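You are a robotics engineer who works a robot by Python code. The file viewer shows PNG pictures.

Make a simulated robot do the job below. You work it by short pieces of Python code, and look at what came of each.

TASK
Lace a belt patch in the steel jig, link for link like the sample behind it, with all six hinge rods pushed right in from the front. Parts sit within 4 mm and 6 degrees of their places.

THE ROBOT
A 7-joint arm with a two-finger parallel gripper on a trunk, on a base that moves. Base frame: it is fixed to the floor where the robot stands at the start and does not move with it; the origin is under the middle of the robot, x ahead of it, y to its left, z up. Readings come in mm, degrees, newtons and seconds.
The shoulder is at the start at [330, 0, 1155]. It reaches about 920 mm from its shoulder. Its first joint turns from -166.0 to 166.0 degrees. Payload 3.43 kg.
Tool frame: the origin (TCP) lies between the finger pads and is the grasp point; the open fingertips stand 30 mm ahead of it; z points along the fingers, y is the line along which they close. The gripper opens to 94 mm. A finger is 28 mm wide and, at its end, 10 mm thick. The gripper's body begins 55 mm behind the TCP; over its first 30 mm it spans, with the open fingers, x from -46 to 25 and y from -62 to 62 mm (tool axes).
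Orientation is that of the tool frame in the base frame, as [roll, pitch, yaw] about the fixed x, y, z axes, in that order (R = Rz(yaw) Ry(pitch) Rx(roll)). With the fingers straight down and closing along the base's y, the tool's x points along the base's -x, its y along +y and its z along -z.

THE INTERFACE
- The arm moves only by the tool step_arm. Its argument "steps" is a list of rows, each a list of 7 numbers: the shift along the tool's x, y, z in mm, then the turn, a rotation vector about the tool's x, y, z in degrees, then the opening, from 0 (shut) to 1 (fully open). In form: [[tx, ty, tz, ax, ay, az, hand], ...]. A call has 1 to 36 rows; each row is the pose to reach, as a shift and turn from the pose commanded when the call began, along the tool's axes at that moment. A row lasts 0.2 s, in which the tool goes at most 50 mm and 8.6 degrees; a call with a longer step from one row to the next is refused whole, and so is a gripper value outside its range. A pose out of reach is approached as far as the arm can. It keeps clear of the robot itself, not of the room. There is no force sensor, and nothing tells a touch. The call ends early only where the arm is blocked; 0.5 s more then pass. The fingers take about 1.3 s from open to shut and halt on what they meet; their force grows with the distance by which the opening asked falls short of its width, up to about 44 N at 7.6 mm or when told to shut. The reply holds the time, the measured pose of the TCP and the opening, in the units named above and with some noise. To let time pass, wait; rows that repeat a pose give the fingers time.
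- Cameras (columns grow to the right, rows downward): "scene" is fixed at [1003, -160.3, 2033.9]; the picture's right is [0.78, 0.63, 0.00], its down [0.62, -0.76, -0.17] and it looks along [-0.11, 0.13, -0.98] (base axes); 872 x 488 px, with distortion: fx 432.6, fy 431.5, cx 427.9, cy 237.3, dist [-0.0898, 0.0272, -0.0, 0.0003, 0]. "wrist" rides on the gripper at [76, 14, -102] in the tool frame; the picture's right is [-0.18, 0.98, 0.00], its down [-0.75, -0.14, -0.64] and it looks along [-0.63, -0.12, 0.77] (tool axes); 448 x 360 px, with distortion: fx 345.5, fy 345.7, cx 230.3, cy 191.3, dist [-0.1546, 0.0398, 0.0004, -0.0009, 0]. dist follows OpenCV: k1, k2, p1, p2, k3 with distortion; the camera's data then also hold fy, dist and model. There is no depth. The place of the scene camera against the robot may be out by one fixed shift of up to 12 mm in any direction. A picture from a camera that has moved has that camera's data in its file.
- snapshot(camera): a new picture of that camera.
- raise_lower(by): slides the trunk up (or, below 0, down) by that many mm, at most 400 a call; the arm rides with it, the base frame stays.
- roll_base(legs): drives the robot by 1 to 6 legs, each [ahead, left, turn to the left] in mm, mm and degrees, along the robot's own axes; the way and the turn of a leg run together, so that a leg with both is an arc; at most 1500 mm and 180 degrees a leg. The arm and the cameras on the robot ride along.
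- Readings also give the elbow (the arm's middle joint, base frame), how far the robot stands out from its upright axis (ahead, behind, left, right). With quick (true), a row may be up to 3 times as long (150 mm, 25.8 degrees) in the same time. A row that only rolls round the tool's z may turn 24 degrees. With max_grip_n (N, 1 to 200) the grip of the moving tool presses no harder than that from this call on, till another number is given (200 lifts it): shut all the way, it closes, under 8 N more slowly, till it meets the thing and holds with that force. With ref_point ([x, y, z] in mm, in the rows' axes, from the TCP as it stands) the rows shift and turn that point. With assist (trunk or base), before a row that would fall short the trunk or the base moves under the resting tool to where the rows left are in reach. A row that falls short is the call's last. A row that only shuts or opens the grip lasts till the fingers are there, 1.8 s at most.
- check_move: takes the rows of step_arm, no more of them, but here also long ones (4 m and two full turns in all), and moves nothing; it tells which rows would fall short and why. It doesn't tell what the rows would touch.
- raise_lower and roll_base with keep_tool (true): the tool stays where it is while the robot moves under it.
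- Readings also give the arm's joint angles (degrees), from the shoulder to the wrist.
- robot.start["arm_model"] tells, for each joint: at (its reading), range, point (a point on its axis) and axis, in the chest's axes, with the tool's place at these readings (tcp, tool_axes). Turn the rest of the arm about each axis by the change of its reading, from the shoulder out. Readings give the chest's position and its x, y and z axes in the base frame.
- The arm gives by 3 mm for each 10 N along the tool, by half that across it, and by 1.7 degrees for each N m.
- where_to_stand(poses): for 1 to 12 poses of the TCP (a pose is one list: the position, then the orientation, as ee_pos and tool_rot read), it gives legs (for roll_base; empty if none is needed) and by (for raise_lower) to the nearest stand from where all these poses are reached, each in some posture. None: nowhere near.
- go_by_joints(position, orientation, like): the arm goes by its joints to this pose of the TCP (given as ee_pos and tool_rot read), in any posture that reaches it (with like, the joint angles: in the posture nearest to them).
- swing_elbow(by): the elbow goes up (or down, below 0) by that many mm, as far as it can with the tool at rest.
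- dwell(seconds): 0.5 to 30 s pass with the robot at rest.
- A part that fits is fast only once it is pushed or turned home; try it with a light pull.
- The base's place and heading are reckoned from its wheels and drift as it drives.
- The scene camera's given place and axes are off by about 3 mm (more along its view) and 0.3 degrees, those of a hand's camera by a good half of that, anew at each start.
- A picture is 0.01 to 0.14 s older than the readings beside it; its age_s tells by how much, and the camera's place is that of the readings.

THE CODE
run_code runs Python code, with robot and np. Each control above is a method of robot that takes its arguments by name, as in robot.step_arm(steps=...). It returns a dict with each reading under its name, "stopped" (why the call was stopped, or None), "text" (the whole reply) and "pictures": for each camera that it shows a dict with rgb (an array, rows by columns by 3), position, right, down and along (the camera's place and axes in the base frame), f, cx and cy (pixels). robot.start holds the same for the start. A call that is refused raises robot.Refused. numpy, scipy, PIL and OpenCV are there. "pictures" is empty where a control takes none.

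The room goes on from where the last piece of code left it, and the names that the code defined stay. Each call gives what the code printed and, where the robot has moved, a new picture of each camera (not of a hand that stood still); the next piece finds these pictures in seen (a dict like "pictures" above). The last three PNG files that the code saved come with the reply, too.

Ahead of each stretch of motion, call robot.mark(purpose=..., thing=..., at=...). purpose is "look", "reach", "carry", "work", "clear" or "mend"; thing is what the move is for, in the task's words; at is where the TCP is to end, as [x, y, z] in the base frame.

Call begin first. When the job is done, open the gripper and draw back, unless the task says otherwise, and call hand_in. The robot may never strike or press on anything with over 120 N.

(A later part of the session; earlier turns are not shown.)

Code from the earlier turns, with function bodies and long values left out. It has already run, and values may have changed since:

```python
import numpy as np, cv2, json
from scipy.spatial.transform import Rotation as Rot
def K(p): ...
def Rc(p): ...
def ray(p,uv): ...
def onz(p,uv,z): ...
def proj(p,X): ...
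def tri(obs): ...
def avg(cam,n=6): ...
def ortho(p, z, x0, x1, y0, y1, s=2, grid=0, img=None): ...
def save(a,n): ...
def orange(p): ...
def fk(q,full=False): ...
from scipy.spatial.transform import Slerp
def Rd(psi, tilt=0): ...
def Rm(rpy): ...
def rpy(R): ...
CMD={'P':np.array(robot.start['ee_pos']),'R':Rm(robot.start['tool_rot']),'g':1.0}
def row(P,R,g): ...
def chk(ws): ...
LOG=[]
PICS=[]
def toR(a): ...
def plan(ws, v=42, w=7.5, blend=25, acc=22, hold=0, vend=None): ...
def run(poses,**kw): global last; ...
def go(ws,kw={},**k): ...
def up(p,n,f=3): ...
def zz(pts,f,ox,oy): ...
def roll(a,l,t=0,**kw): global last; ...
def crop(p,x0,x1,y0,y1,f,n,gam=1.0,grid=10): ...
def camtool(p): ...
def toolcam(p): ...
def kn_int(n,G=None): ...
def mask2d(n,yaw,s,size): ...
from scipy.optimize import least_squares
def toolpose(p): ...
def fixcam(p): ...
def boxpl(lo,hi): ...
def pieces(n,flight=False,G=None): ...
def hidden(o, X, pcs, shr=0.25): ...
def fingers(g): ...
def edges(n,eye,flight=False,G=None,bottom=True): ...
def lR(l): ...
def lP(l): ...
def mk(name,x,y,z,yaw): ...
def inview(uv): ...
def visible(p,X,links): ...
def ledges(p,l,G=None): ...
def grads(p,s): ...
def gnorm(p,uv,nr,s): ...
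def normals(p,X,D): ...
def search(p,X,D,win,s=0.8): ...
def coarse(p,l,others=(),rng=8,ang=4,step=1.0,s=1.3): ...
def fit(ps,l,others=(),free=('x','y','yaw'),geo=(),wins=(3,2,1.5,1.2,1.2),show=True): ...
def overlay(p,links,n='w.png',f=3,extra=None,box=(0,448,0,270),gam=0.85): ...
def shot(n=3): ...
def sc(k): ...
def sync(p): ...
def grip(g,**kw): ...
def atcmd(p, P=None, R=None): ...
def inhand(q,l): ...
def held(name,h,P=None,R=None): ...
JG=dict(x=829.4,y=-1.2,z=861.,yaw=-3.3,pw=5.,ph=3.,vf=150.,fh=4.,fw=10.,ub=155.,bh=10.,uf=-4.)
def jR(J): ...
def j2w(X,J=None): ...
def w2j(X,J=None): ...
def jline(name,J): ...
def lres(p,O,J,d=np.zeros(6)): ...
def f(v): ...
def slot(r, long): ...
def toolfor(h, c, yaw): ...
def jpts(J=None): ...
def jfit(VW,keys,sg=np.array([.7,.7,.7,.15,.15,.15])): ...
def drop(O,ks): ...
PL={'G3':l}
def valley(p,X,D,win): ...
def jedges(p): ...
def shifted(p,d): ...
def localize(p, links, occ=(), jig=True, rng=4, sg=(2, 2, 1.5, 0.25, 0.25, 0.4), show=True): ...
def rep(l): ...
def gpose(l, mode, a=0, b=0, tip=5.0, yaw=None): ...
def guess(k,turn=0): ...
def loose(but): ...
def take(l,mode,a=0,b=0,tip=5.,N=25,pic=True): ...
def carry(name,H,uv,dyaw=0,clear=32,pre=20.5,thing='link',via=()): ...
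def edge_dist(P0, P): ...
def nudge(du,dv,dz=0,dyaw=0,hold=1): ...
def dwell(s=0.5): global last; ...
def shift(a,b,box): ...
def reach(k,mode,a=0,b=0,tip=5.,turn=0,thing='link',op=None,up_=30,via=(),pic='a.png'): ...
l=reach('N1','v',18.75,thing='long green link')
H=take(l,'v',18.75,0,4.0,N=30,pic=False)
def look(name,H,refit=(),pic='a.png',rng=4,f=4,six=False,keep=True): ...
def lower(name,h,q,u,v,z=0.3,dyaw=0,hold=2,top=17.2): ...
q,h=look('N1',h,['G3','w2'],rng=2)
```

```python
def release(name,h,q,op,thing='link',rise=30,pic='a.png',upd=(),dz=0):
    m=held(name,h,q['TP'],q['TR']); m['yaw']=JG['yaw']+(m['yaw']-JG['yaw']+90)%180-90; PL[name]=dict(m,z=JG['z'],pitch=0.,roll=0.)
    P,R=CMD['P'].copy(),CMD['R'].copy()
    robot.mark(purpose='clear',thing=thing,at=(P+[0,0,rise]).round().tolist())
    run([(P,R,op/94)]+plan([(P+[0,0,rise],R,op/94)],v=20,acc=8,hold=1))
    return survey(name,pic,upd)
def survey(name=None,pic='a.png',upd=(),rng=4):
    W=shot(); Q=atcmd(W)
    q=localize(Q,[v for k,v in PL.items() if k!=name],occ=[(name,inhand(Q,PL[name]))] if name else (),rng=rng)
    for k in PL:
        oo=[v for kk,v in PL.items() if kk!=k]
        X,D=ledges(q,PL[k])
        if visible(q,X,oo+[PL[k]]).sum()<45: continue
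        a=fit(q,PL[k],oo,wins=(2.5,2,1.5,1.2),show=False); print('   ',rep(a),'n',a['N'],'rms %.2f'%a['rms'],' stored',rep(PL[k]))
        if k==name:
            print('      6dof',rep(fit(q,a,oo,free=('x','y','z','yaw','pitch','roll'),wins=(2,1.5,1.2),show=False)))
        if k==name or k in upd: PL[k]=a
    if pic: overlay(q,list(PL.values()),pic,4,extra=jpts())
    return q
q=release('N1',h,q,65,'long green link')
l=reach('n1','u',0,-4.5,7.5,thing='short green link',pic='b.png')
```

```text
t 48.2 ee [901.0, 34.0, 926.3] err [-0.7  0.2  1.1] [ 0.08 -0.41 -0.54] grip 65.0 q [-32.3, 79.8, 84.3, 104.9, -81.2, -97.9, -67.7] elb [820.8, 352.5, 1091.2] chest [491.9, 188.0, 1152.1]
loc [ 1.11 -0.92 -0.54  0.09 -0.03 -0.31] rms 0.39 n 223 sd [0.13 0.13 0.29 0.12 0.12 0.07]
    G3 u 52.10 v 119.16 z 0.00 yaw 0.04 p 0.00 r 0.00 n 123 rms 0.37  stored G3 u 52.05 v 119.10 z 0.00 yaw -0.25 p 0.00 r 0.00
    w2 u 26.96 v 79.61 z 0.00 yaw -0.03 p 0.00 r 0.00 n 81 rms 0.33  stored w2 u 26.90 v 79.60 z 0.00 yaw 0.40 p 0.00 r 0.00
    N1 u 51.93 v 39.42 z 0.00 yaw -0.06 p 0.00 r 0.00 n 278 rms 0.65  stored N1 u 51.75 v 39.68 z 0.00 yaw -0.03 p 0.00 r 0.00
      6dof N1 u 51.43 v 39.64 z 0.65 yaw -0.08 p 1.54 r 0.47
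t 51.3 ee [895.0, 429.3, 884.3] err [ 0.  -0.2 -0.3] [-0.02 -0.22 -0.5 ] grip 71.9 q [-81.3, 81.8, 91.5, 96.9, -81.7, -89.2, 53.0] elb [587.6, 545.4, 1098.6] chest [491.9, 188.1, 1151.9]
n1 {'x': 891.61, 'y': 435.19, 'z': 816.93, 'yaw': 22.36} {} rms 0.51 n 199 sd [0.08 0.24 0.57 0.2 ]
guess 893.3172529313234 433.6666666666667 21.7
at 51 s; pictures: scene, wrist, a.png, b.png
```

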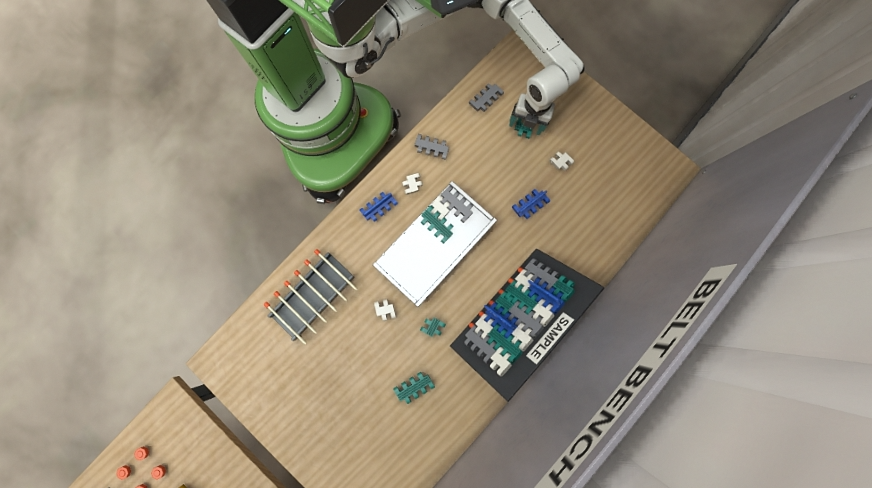

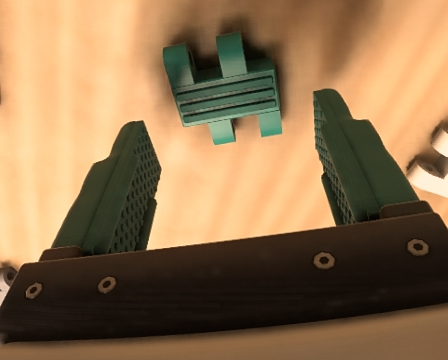

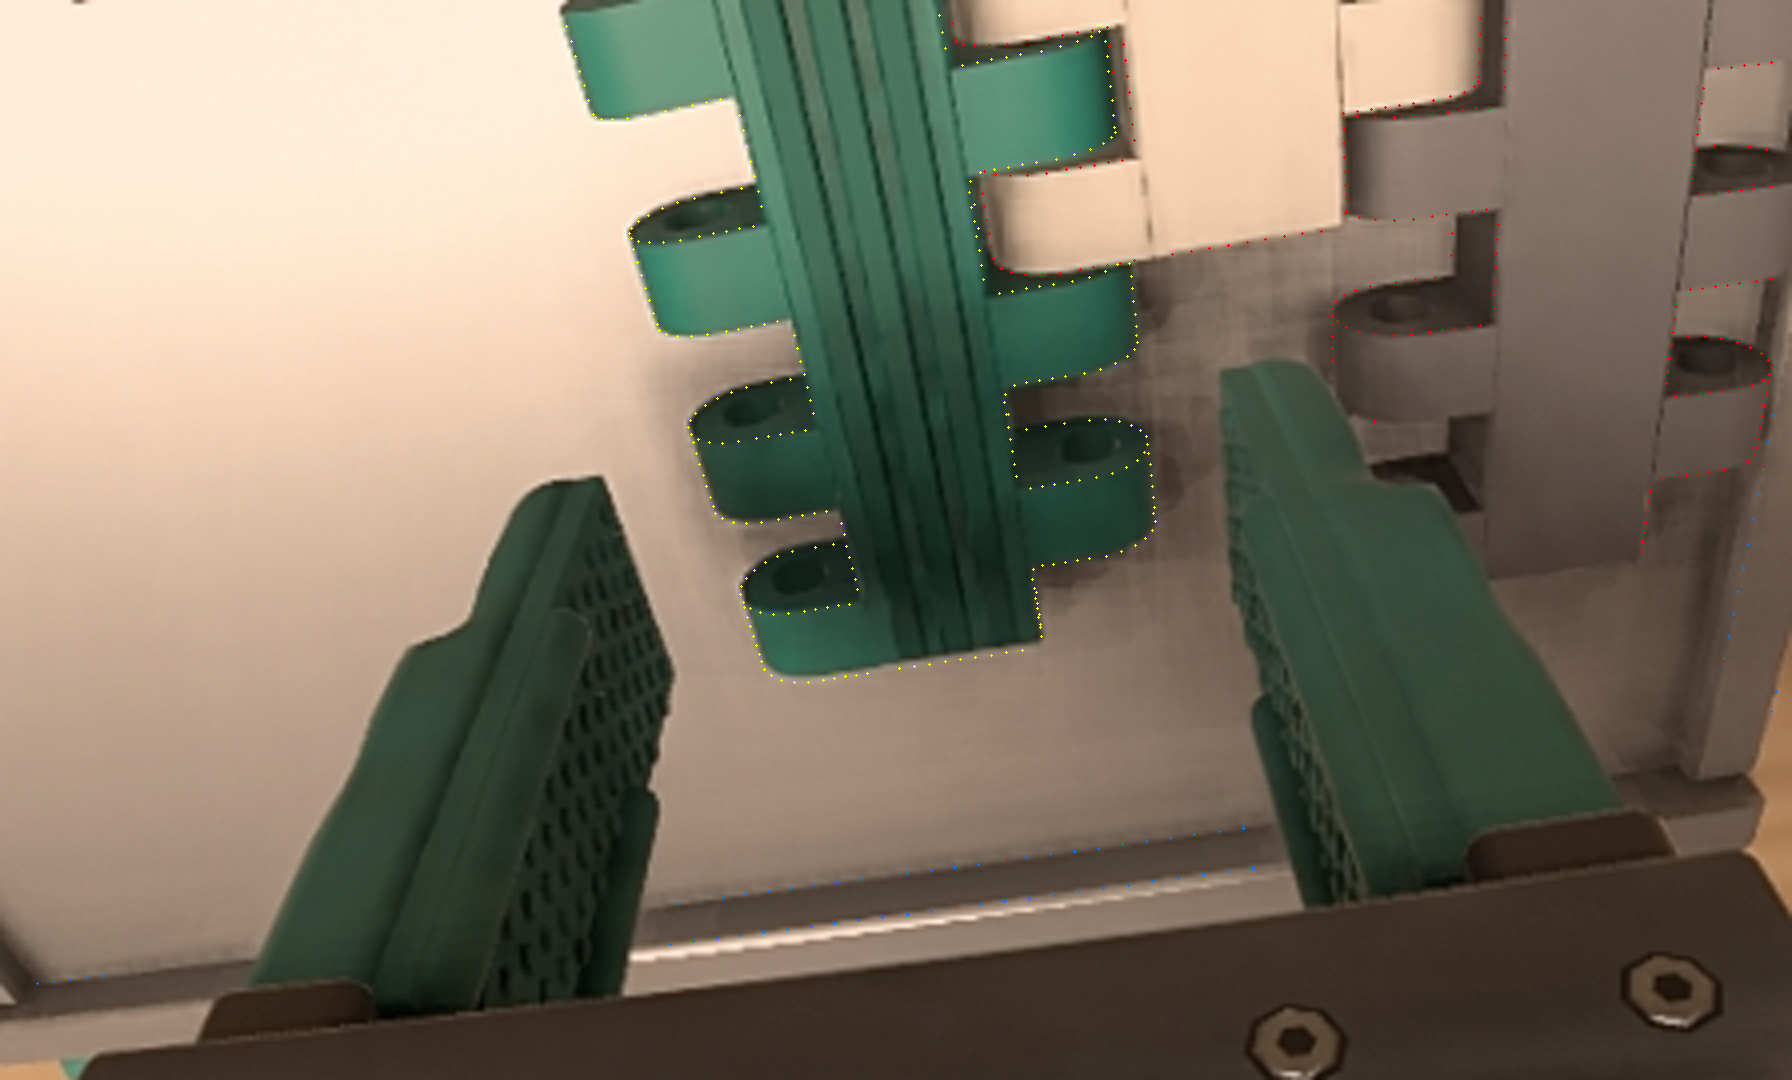

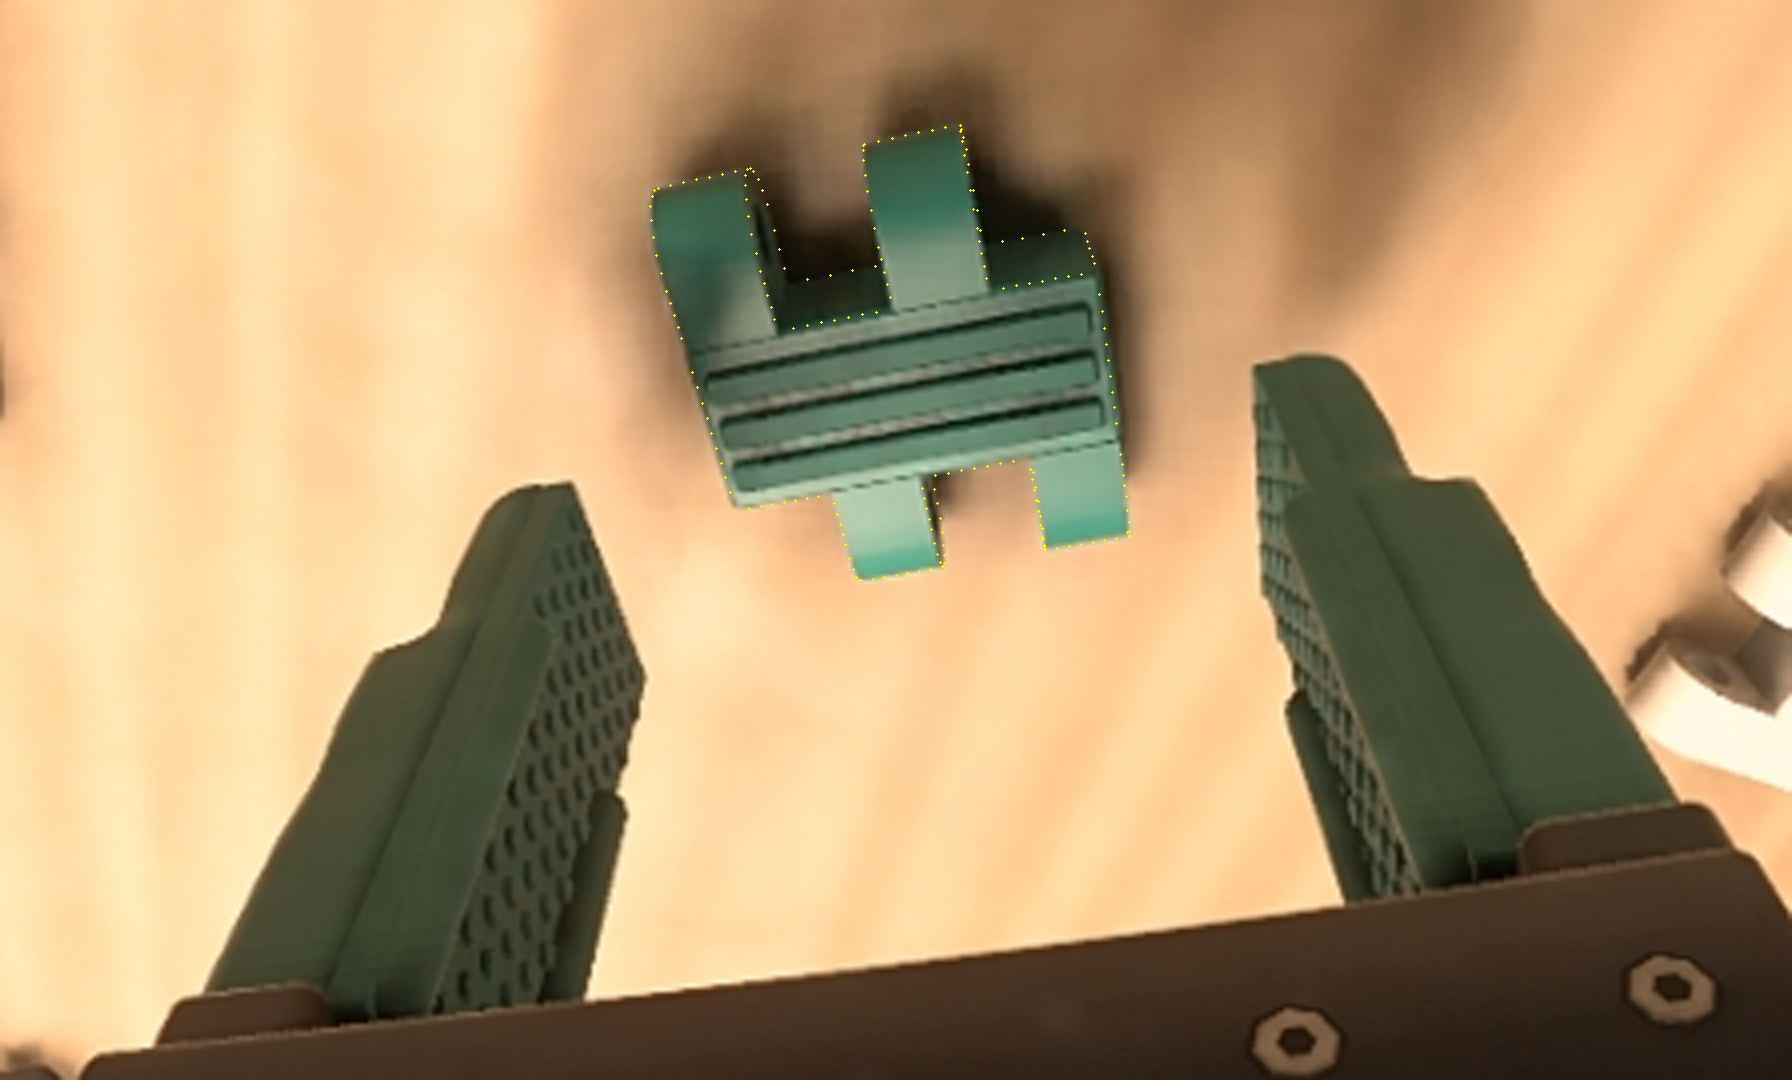

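```python
l_n1=l
oo=[PL['G3'],PL['w2']]
a=fit(q,PL['N1'],oo,free=('x','y','z','yaw')); print(rep(a))
a=fit(q,PL['N1'],oo,free=('x','y','z','yaw','pitch','roll')); print(rep(a))
for k in ('G3','w2'): print(rep(fit(q,PL[k],[v for kk,v in PL.items() if kk!=k],free=('x','y','z','yaw','pitch','roll'))))
overlay(q,oo+[a],'a.png',7,box=(130,380,0,185))
p=PICS[-3]; Q=atcmd(p); m=fit(Q,held('N1',h,Q['TP'],Q['TR']),free=('x','y','z','yaw','pitch','roll'))
S3=avg('scene',8); save(ortho(S3,878,790,1000,-20,190,s=6),'b.png')
```

```text
N1 {'x': 883.54, 'y': 33.44, 'z': 860.6, 'yaw': -3.81} {} rms 0.60 n 280 sd [0.24 0.13 0.52 0.21]
N1 u 52.27 v 39.32 z -0.87 yaw -0.06 p 0.00 r 0.00
N1 {'x': 882.7, 'y': 33.82, 'z': 862.14, 'yaw': -3.84, 'pitch': 1.56, 'roll': 0.46} {} rms 0.41 n 276 sd [0.17 0.11 0.37 0.11 0.26 0.37]
N1 u 51.41 v 39.65 z 0.68 yaw -0.09 p 1.56 r 0.46
G3 {'x': 888.78, 'y': 113.32, 'z': 861.04, 'yaw': -3.68, 'pitch': -0.02, 'roll': 0.22} {} rms 0.36 n 123 sd [0.27 0.25 0.54 0.15 0.33 0.46]
G3 u 52.28 v 119.37 z -0.42 yaw 0.07 p -0.02 r 0.22
w2 {'x': 860.18, 'y': 75.19, 'z': 862.32, 'yaw': -3.97, 'pitch': 2.36, 'roll': -0.73} {} rms 0.26 n 81 sd [0.31 0.1  0.52 0.18 0.9  0.47]
w2 u 26.23 v 79.46 z 0.86 yaw -0.22 p 2.36 r -0.73
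N1 {'x': 882.37, 'y': 34.86, 'z': 861.86, 'yaw': -3.65, 'pitch': 0.82, 'roll': -0.21} {} rms 0.42 n 258 sd [0.1  0.08 0.19 0.11 0.18 0.33]
at 51 s; pictures: a.png, b.png
```

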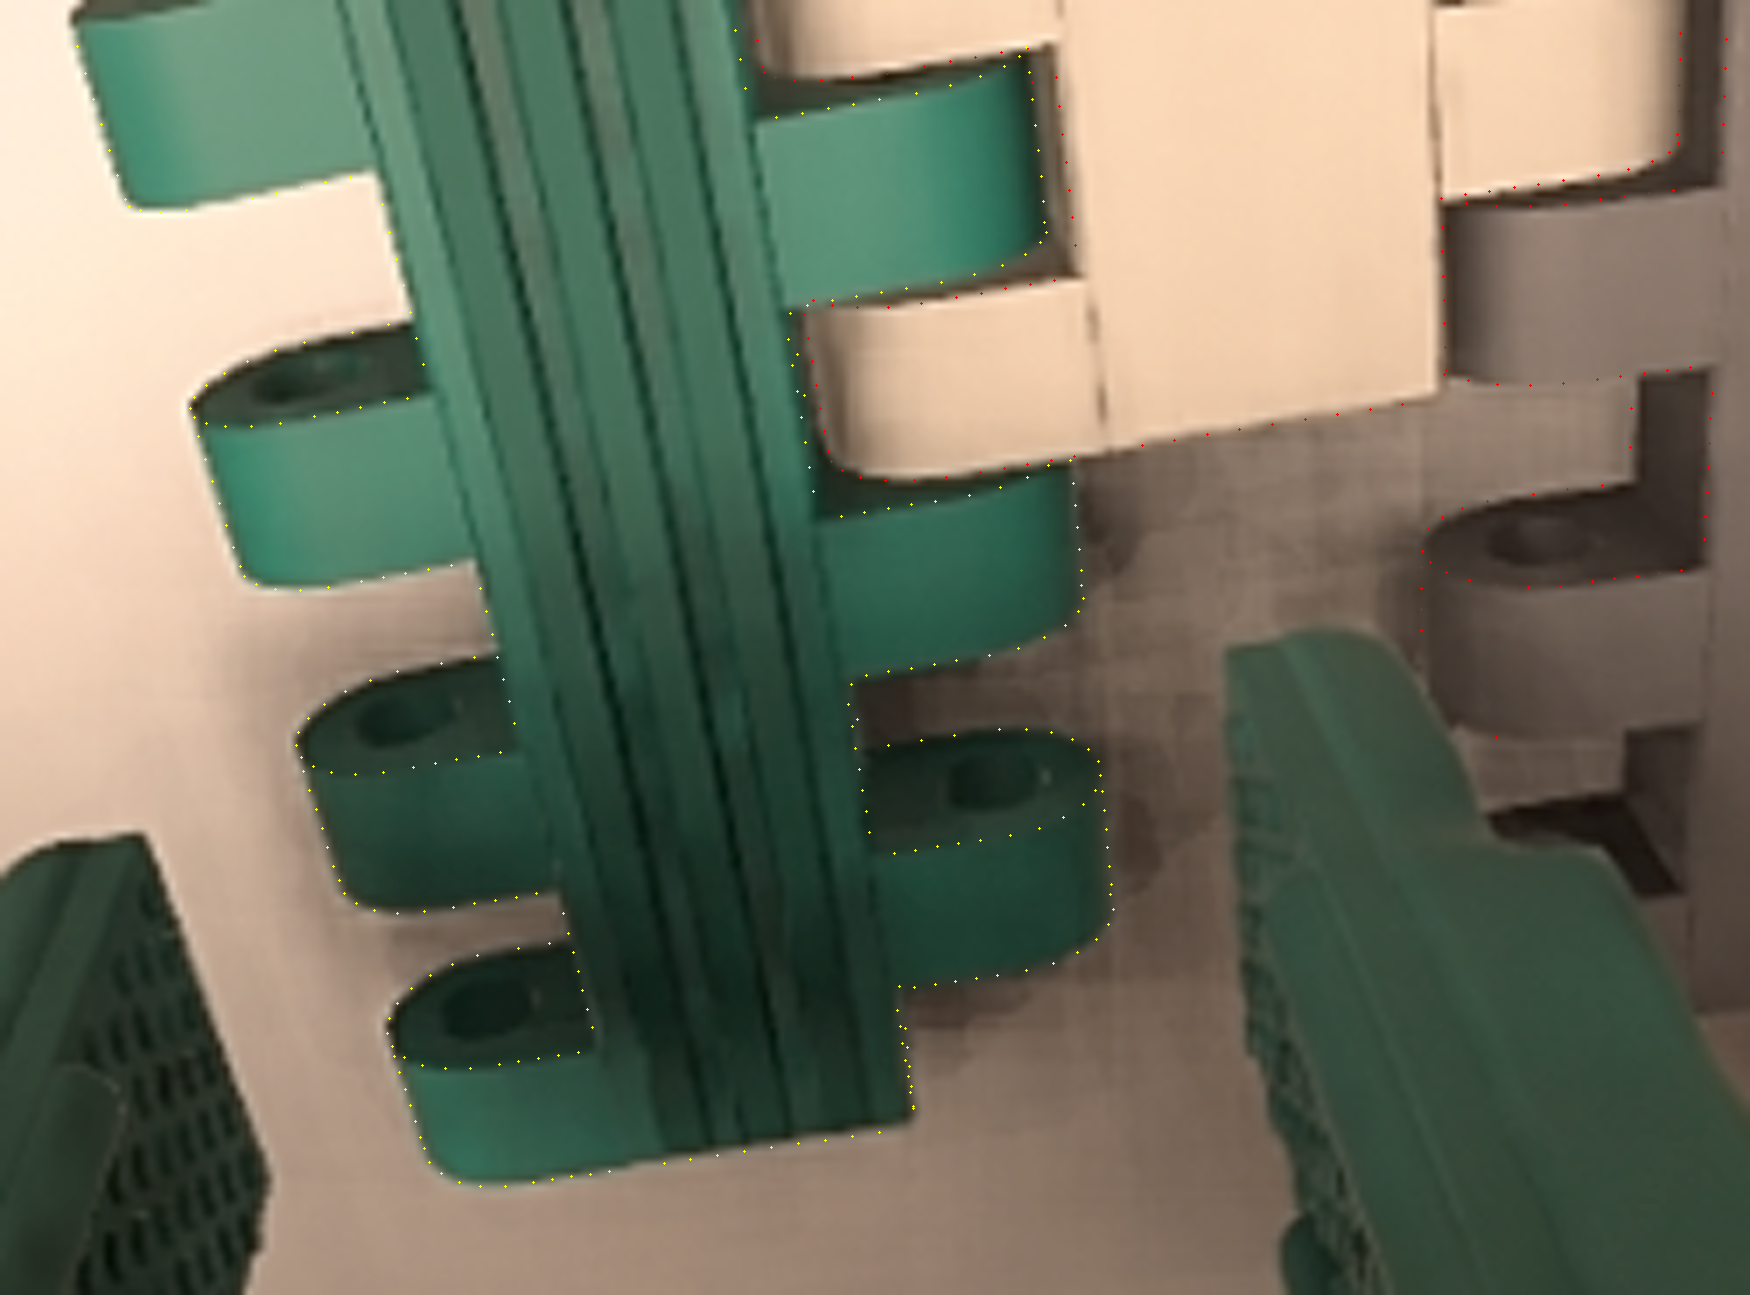

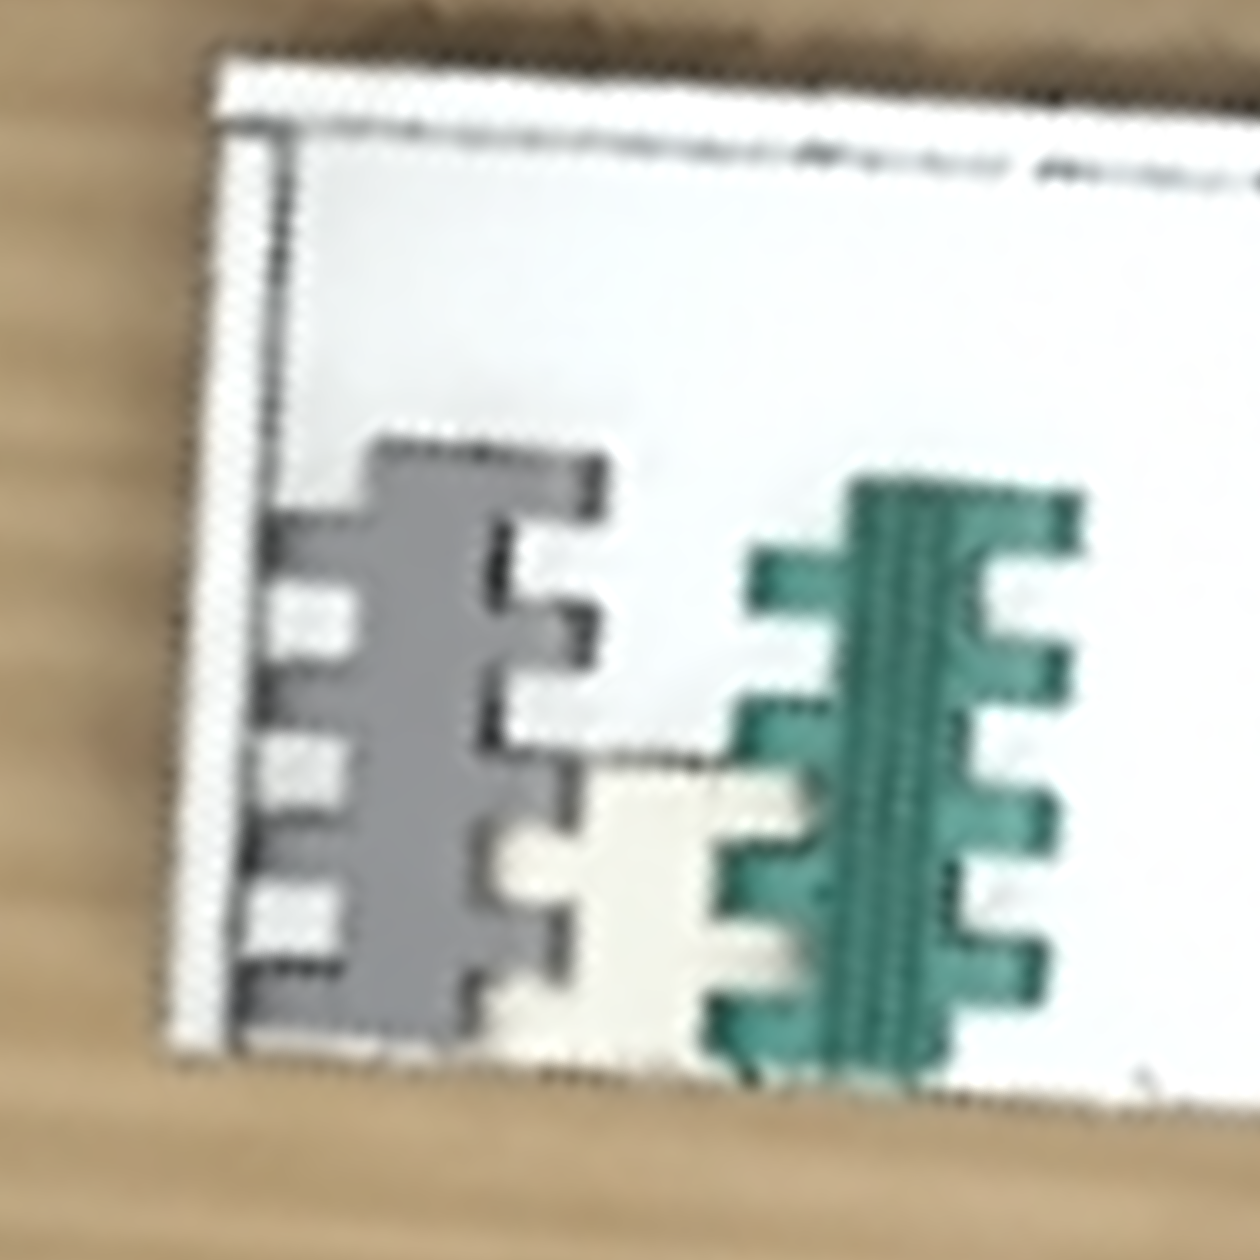

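```python
for i,p in enumerate(PICS): print(i,p['cmd'][0].round(1),round(rpy(p['cmd'][1])[2]),p['g'])
p=PICS[15]; q15=localize(atcmd(p),[PL['G3']],occ=[('w2',inhand(atcmd(p),PL['w2']))])
print(rep(fit(q15,PL['w2'],[PL['G3']],free=('x','y','z','yaw','pitch','roll')))); print(rep(fit(q15,PL['G3'],[PL['w2']],free=('x','y','z','yaw','pitch','roll'))))
a=crop(p,135,235,0,125,10,None,1.3,5); b=crop(p,175,235,140,240,12,None,1.3,5)
save(a,'a.png'); save(b,'b.png')
p=PICS[8]; crop(p,0,90,200,275,14,'c.png',1,5)
```

```text
0 [715. -20. 945.] 177 94.1
1 [874.1 162.1 945. ] 176 94.1
2 [947.6 310.6 885. ] 105 79.7
3 [943.3 307.6 851.6] 105 79.7
4 [943.3 307.6 851.6] 105 55.3
5 [889.6 115.5 909. ] 177 54.9
6 [888.5 114.1 897.4] 176 54.9
7 [888.5 114.1 930.6] 176 68.1
8 [838.3 240.6 884.3] 167 74.0
9 [839.9 241.  854.7] 168 48.3
10 [860.4  70.4 919.2] 86 48.3
11 [859.7  70.6 899.7] 87 48.3
12 [858.5  70.5 899.4] 87 48.3
13 [858.5  70.5 899.4] 87 48.3
14 [859.4  70.3 899.4] 87 48.3
15 [859.1  70.5 929.8] 87 54.0
16 [992.1 554.8 882.1] 160 78.2
17 [991.7 556.4 850.4] 160 54.8
18 [902.6  32.6 914.4] 177 54.8
19 [901.7  33.8 895.2] 177 54.8
20 [901.7  33.8 925.2] 177 65.0
21 [895.  429.5 884.6] 112 71.9
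loc [ 1.44 -0.4  -1.53  0.06 -0.2  -0.13] rms 0.47 n 206 sd [0.19 0.17 0.2  0.15 0.16 0.07]
w2 {'x': 860.88, 'y': 75.59, 'z': 861.74, 'yaw': -3.59, 'pitch': -0.28, 'roll': 1.59} {} rms 0.46 n 158 sd [0.24 0.48 0.77 0.27 0.85 0.86]
w2 u 26.90 v 79.90 z 0.27 yaw 0.16 p -0.28 r 1.59
G3 {'x': 888.64, 'y': 113.01, 'z': 861.08, 'yaw': -3.85, 'pitch': -0.73, 'roll': -0.08} {} rms 0.47 n 162 sd [0.11 0.31 0.5  0.24 0.51 1.19]
G3 u 52.15 v 119.06 z -0.38 yaw -0.10 p -0.73 r -0.08
at 51 s; pictures: a.png, b.png, c.png
```

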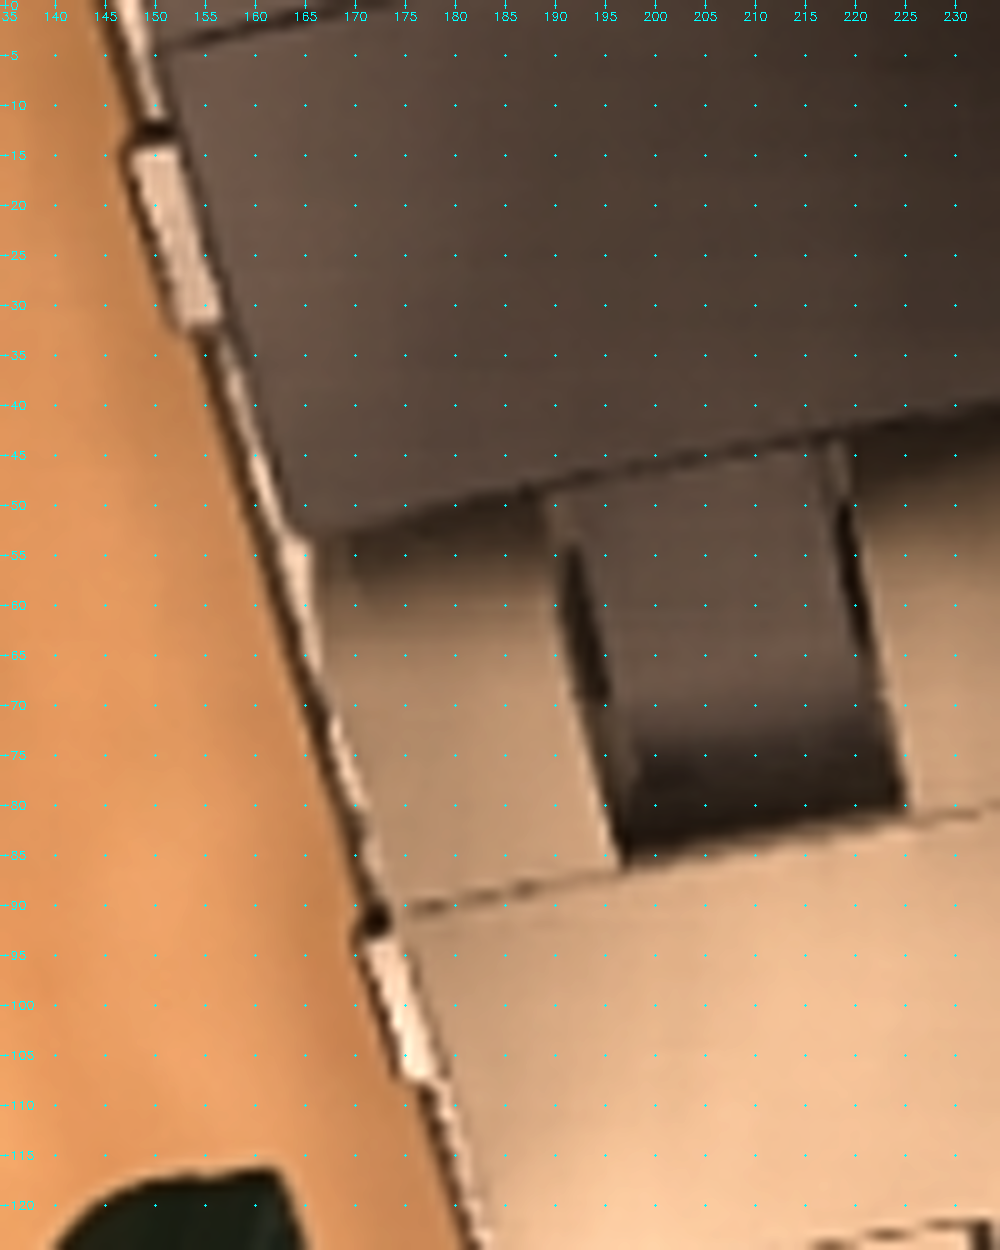

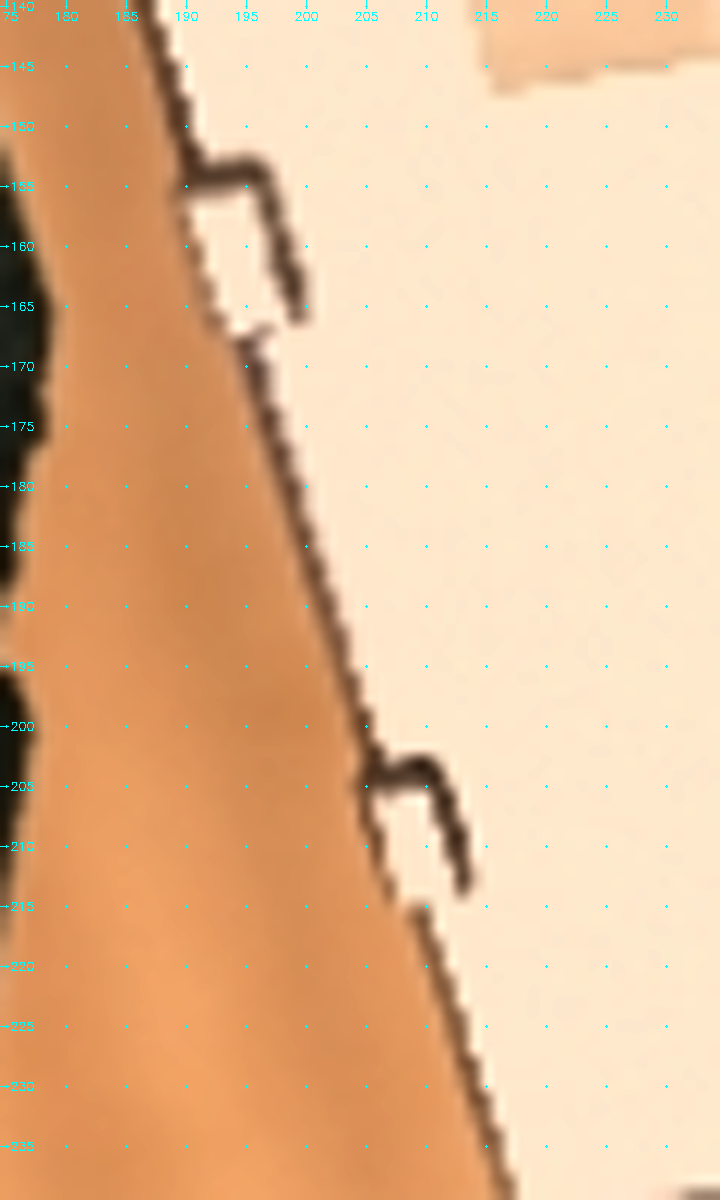

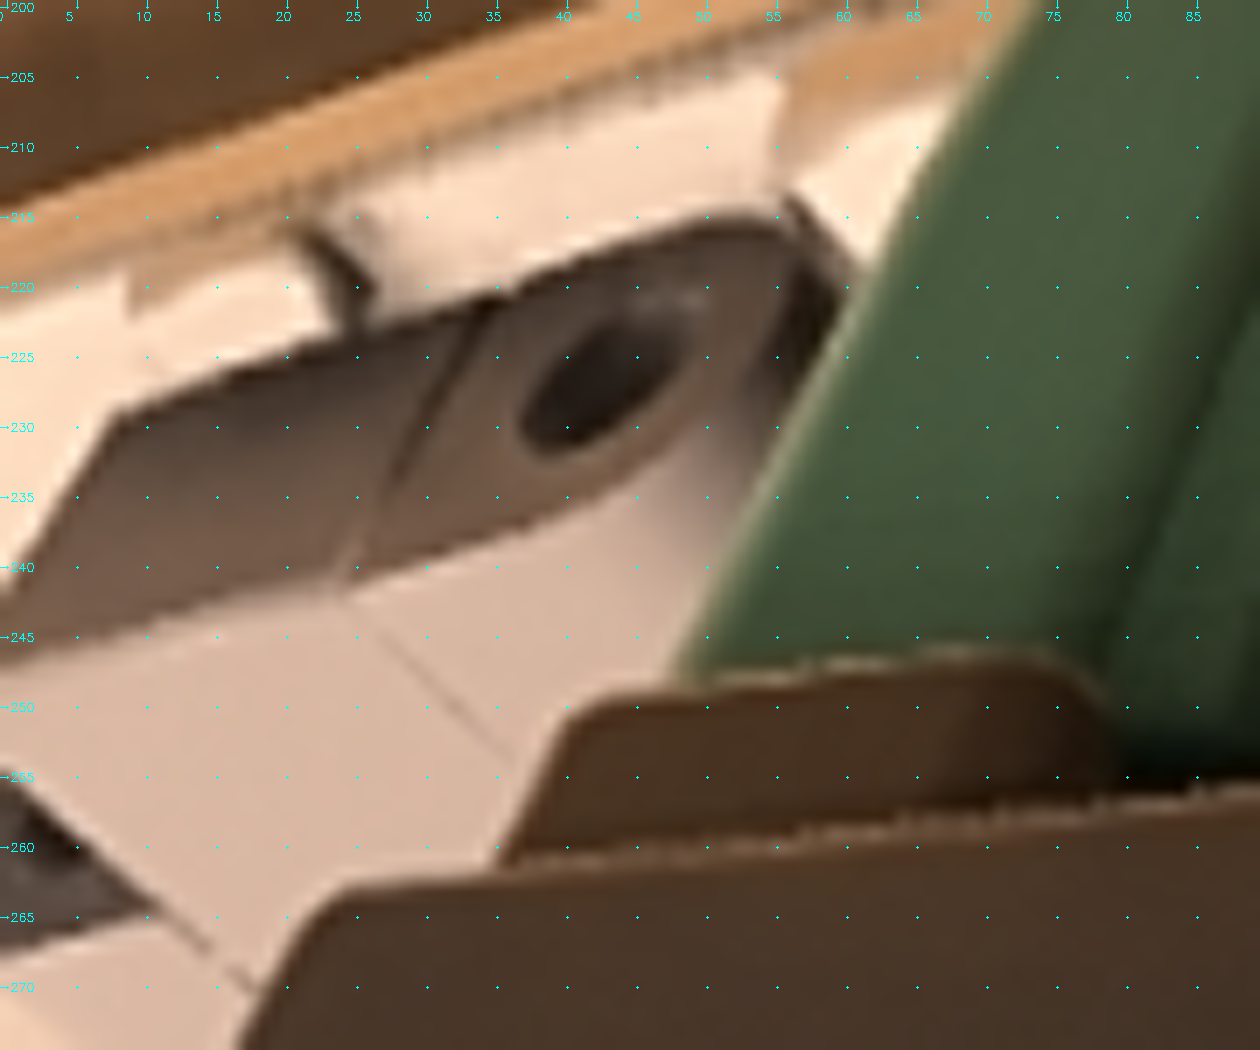

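```python
o=ortho(S3,866,790,1020,-190,190,s=4).astype(np.float32); B=o[...,2]
def edge_line(prof_fn,rng):
    pts=np.array([(t,prof_fn(t)) for t in rng]); k=np.polyfit(pts[:,0],pts[:,1],1)
    for i in range(3):
        e=pts[:,1]-np.polyval(k,pts[:,0]); pts=pts[np.abs(e)<max(1,2*e.std())]; k=np.polyfit(pts[:,0],pts[:,1],1)
    return np.degrees(np.arctan(k[0])),k[1]
def first(v,th=185):
    i=np.argmax(v>th); return i-(v[i]-th)/(v[i]-v[i-1])
print('back',edge_line(lambda c:first(B[:,c]),range(150,1350,4)))
print('front',edge_line(lambda c:B.shape[0]-first(B[::-1,c]),range(720,1350,4)))
print('left',edge_line(lambda r:first(B[r,:]),range(160,760,4)))
print('right',edge_line(lambda r:B.shape[1]-first(B[r,::-1]),range(240,800,4)))
save(o.astype(np.uint8),'a.png')
# back wall and front edge as seen in each wrist picture, by commanded pose
for i in (0,1,5,6,7,10,15,18,20):
    p=PICS[i]; Q=p if i<7 else atcmd(p); out=[]
    for nm,a,b in (('front',(JG['uf'],-150,0),(JG['uf'],145,0)),('back',(JG['ub'],-145,0),(JG['ub'],145,0)),('fence',(5,160,7.5),(150,160,7.5))):
        X=j2w(np.linspace(a,b,150)); D=np.tile(X[1]-X[0],(150,1)); D/=np.linalg.norm(D[0]); oc=[PL[k] for k,n in (('G3',7),('w2',11),('N1',19)) if i>=n]
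        if i in(5,6): oc=oc+[held('G3',(np.array([.35,.1,34.85]),Rd(0).T),Q['TP'],Q['TR'])]
        if i in(10,): oc=oc+[PL['G3'],held('w2',(np.array([4.3,0,37.2]),Rd(-90).T),Q['TP'],Q['TR'])]
        ok=visible(Q,X,oc)
        if nm=='front': ok&=np.abs((w2j(X)[:,1]+20)%40-20)>8
        if ok.sum()<15: continue
        t,nr,w=search(Q,X[ok],D[ok],3.5); Y=w2j(onz(Q,t,X[0,2]))[w>.5]
        if len(Y)<12: continue
        s,e=(Y[:,0],Y[:,1]) if nm=='fence' else (Y[:,1],-Y[:,0])
        r=least_squares(lambda v:e-v[0]*s-v[1],[0,np.median(e)],loss='cauchy',f_scale=.2); out.append('%s %.2f (%.1f, span %.0f)'%(nm,JG['yaw']+np.degrees(r.x[0]),np.median(e),np.ptp(s)))
    print(i,out)
```

```text
back (np.float64(3.340720316453095), np.float64(113.87257082736078))
front (np.float64(3.4123401748270976), np.float64(778.3782647190744))
left (np.float64(-3.5025959989288133), np.float64(147.09254614846688))
right (np.float64(-3.3466500829456436), np.float64(1431.5353534595554))
0 ['front -3.76 (2.7, span 159)']
1 ['front -3.78 (3.4, span 95)', 'back -3.90 (-154.0, span 78)', 'fence -3.78 (160.0, span 145)']
5 ['front -3.75 (3.7, span 61)', 'fence -4.00 (159.7, span 35)']
6 ['front -3.80 (1.6, span 50)', 'fence -3.84 (159.5, span 35)']
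7 ['front -3.60 (2.5, span 58)', 'back -3.57 (-153.7, span 97)', 'fence -3.87 (160.4, span 139)']
10 ['front -3.83 (3.1, span 146)']
15 ['front -3.41 (3.7, span 141)']
18 ['back -3.24 (-154.4, span 82)']
20 ['back -3.24 (-153.5, span 226)']
at 51 s; pictures: a.png
```

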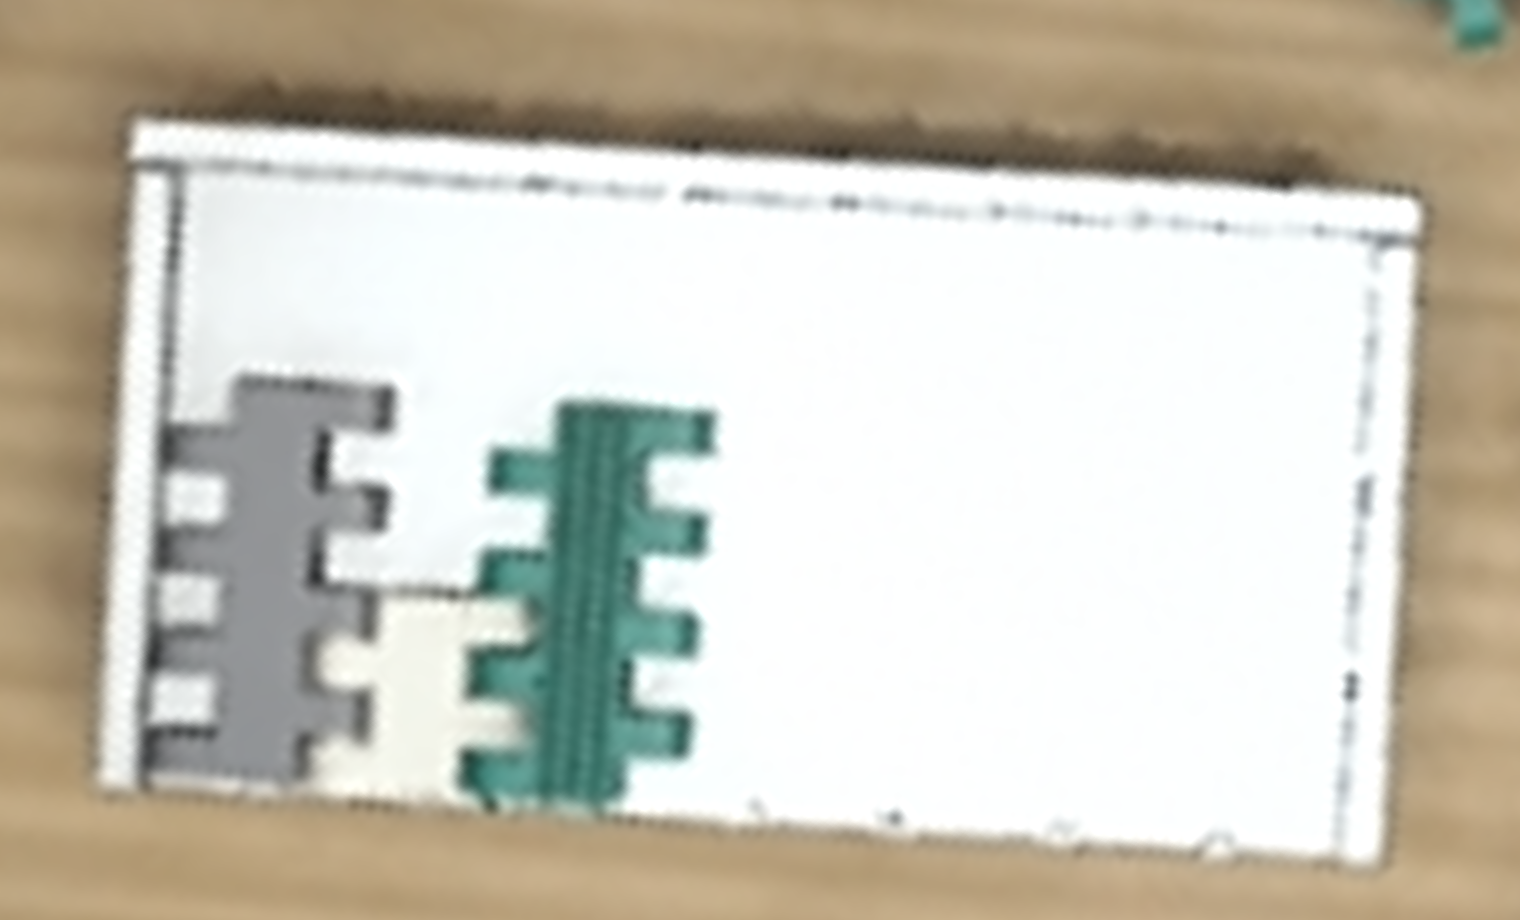

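```python
H=take(l_n1,'u',0,-4.5,7.5,pic=False)
assert 46<last['grip_width']<50
def retrim(n=8):
    # fold the mean orientation offset of the last readings into the tracked command
    e=np.mean([Rot.from_matrix(Rm(q[3])@q[1].T).as_rotvec() for q in LOG[-n:]],0); print('trim',np.degrees(e))
    CMD['R']=Rot.from_rotvec(e).as_matrix()@CMD['R']
retrim(7)
carry('n1',H,(27.0,-.4),thing='short green link',pre=21)
q,h=look('n1',H,['w2','N1'])
oo=[PL['G3'],PL['w2'],held('n1',h,q['TP'],q['TR'])]
print(rep(fit(q,PL['N1'],oo,free=('x','y','z','yaw','pitch','roll'))))
crop(q,125,245,0,125,11,'b.png',.8,5)
```

```text
t 54.3 ee [893.9, 432.2, 853.7] err [ 0.6  1.2 -0.7] [-0.11 -0.26 -0.06] grip 48.5 q [-81.6, 79.0, 93.4, 95.9, -78.8, -87.5, 52.9] elb [581.5, 542.6, 1081.6] chest [491.9, 188.1, 1151.9]
n1 {'x': 891.7, 'y': 435.05, 'z': 817.58, 'yaw': 22.36} {} rms 0.50 n 153 sd [0.08 0.23 0.39 0.18]
n1 {'x': 891.65, 'y': 435.04, 'z': 817.88, 'yaw': 22.17, 'pitch': 0.37, 'roll': 1.75} {} rms 0.57 n 163 sd [0.16 0.35 0.52 0.24 0.62 0.54]
in hand [ 4.33  0.04 36.85]
trim [ 0.03 -0.21 -0.32]
t 57.8 ee [855.1, -9.2, 920.3] err [-0.3 -0.3  1. ] [-0.1   0.01  0.24] grip 48.5 q [-26.8, 80.9, 86.9, 109.4, -82.4, -95.8, 11.6] elb [836.0, 321.0, 1095.2] chest [492.0, 188.0, 1152.3]
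n1 {'x': 855.71, 'y': -4.73, 'z': 882.23, 'yaw': -3.61} {} rms 0.55 n 161 sd [0.1  0.23 0.4  0.2 ]
in hand [ 4.15  0.03 37.08] was [ 4.33  0.04 36.85]
loc [ 3.55  0.06 -1.05 -0.25  0.   -0.13] rms 0.58 n 177 sd [0.21 0.21 0.3  0.26 0.21 0.12]
held: n1 u 30.56 v -0.36 z 19.82 yaw -0.06 p -0.02 r -0.25
w2 not seen
    N1 u 51.95 v 39.45 z 0.00 yaw -0.18 p 0.00 r 0.00 n 156  stored N1 u 51.93 v 39.42 z 0.00 yaw -0.06 p 0.00 r 0.00
N1 {'x': 883.17, 'y': 33.88, 'z': 862.35, 'yaw': -4.45, 'pitch': 1.67, 'roll': -0.12} {} rms 0.45 n 157 sd [0.09 0.23 0.42 0.22 0.54 0.77]
N1 u 51.88 v 39.74 z 0.89 yaw -0.70 p 1.67 r -0.12
at 58 s; pictures: scene, wrist, a.png, b.png
```

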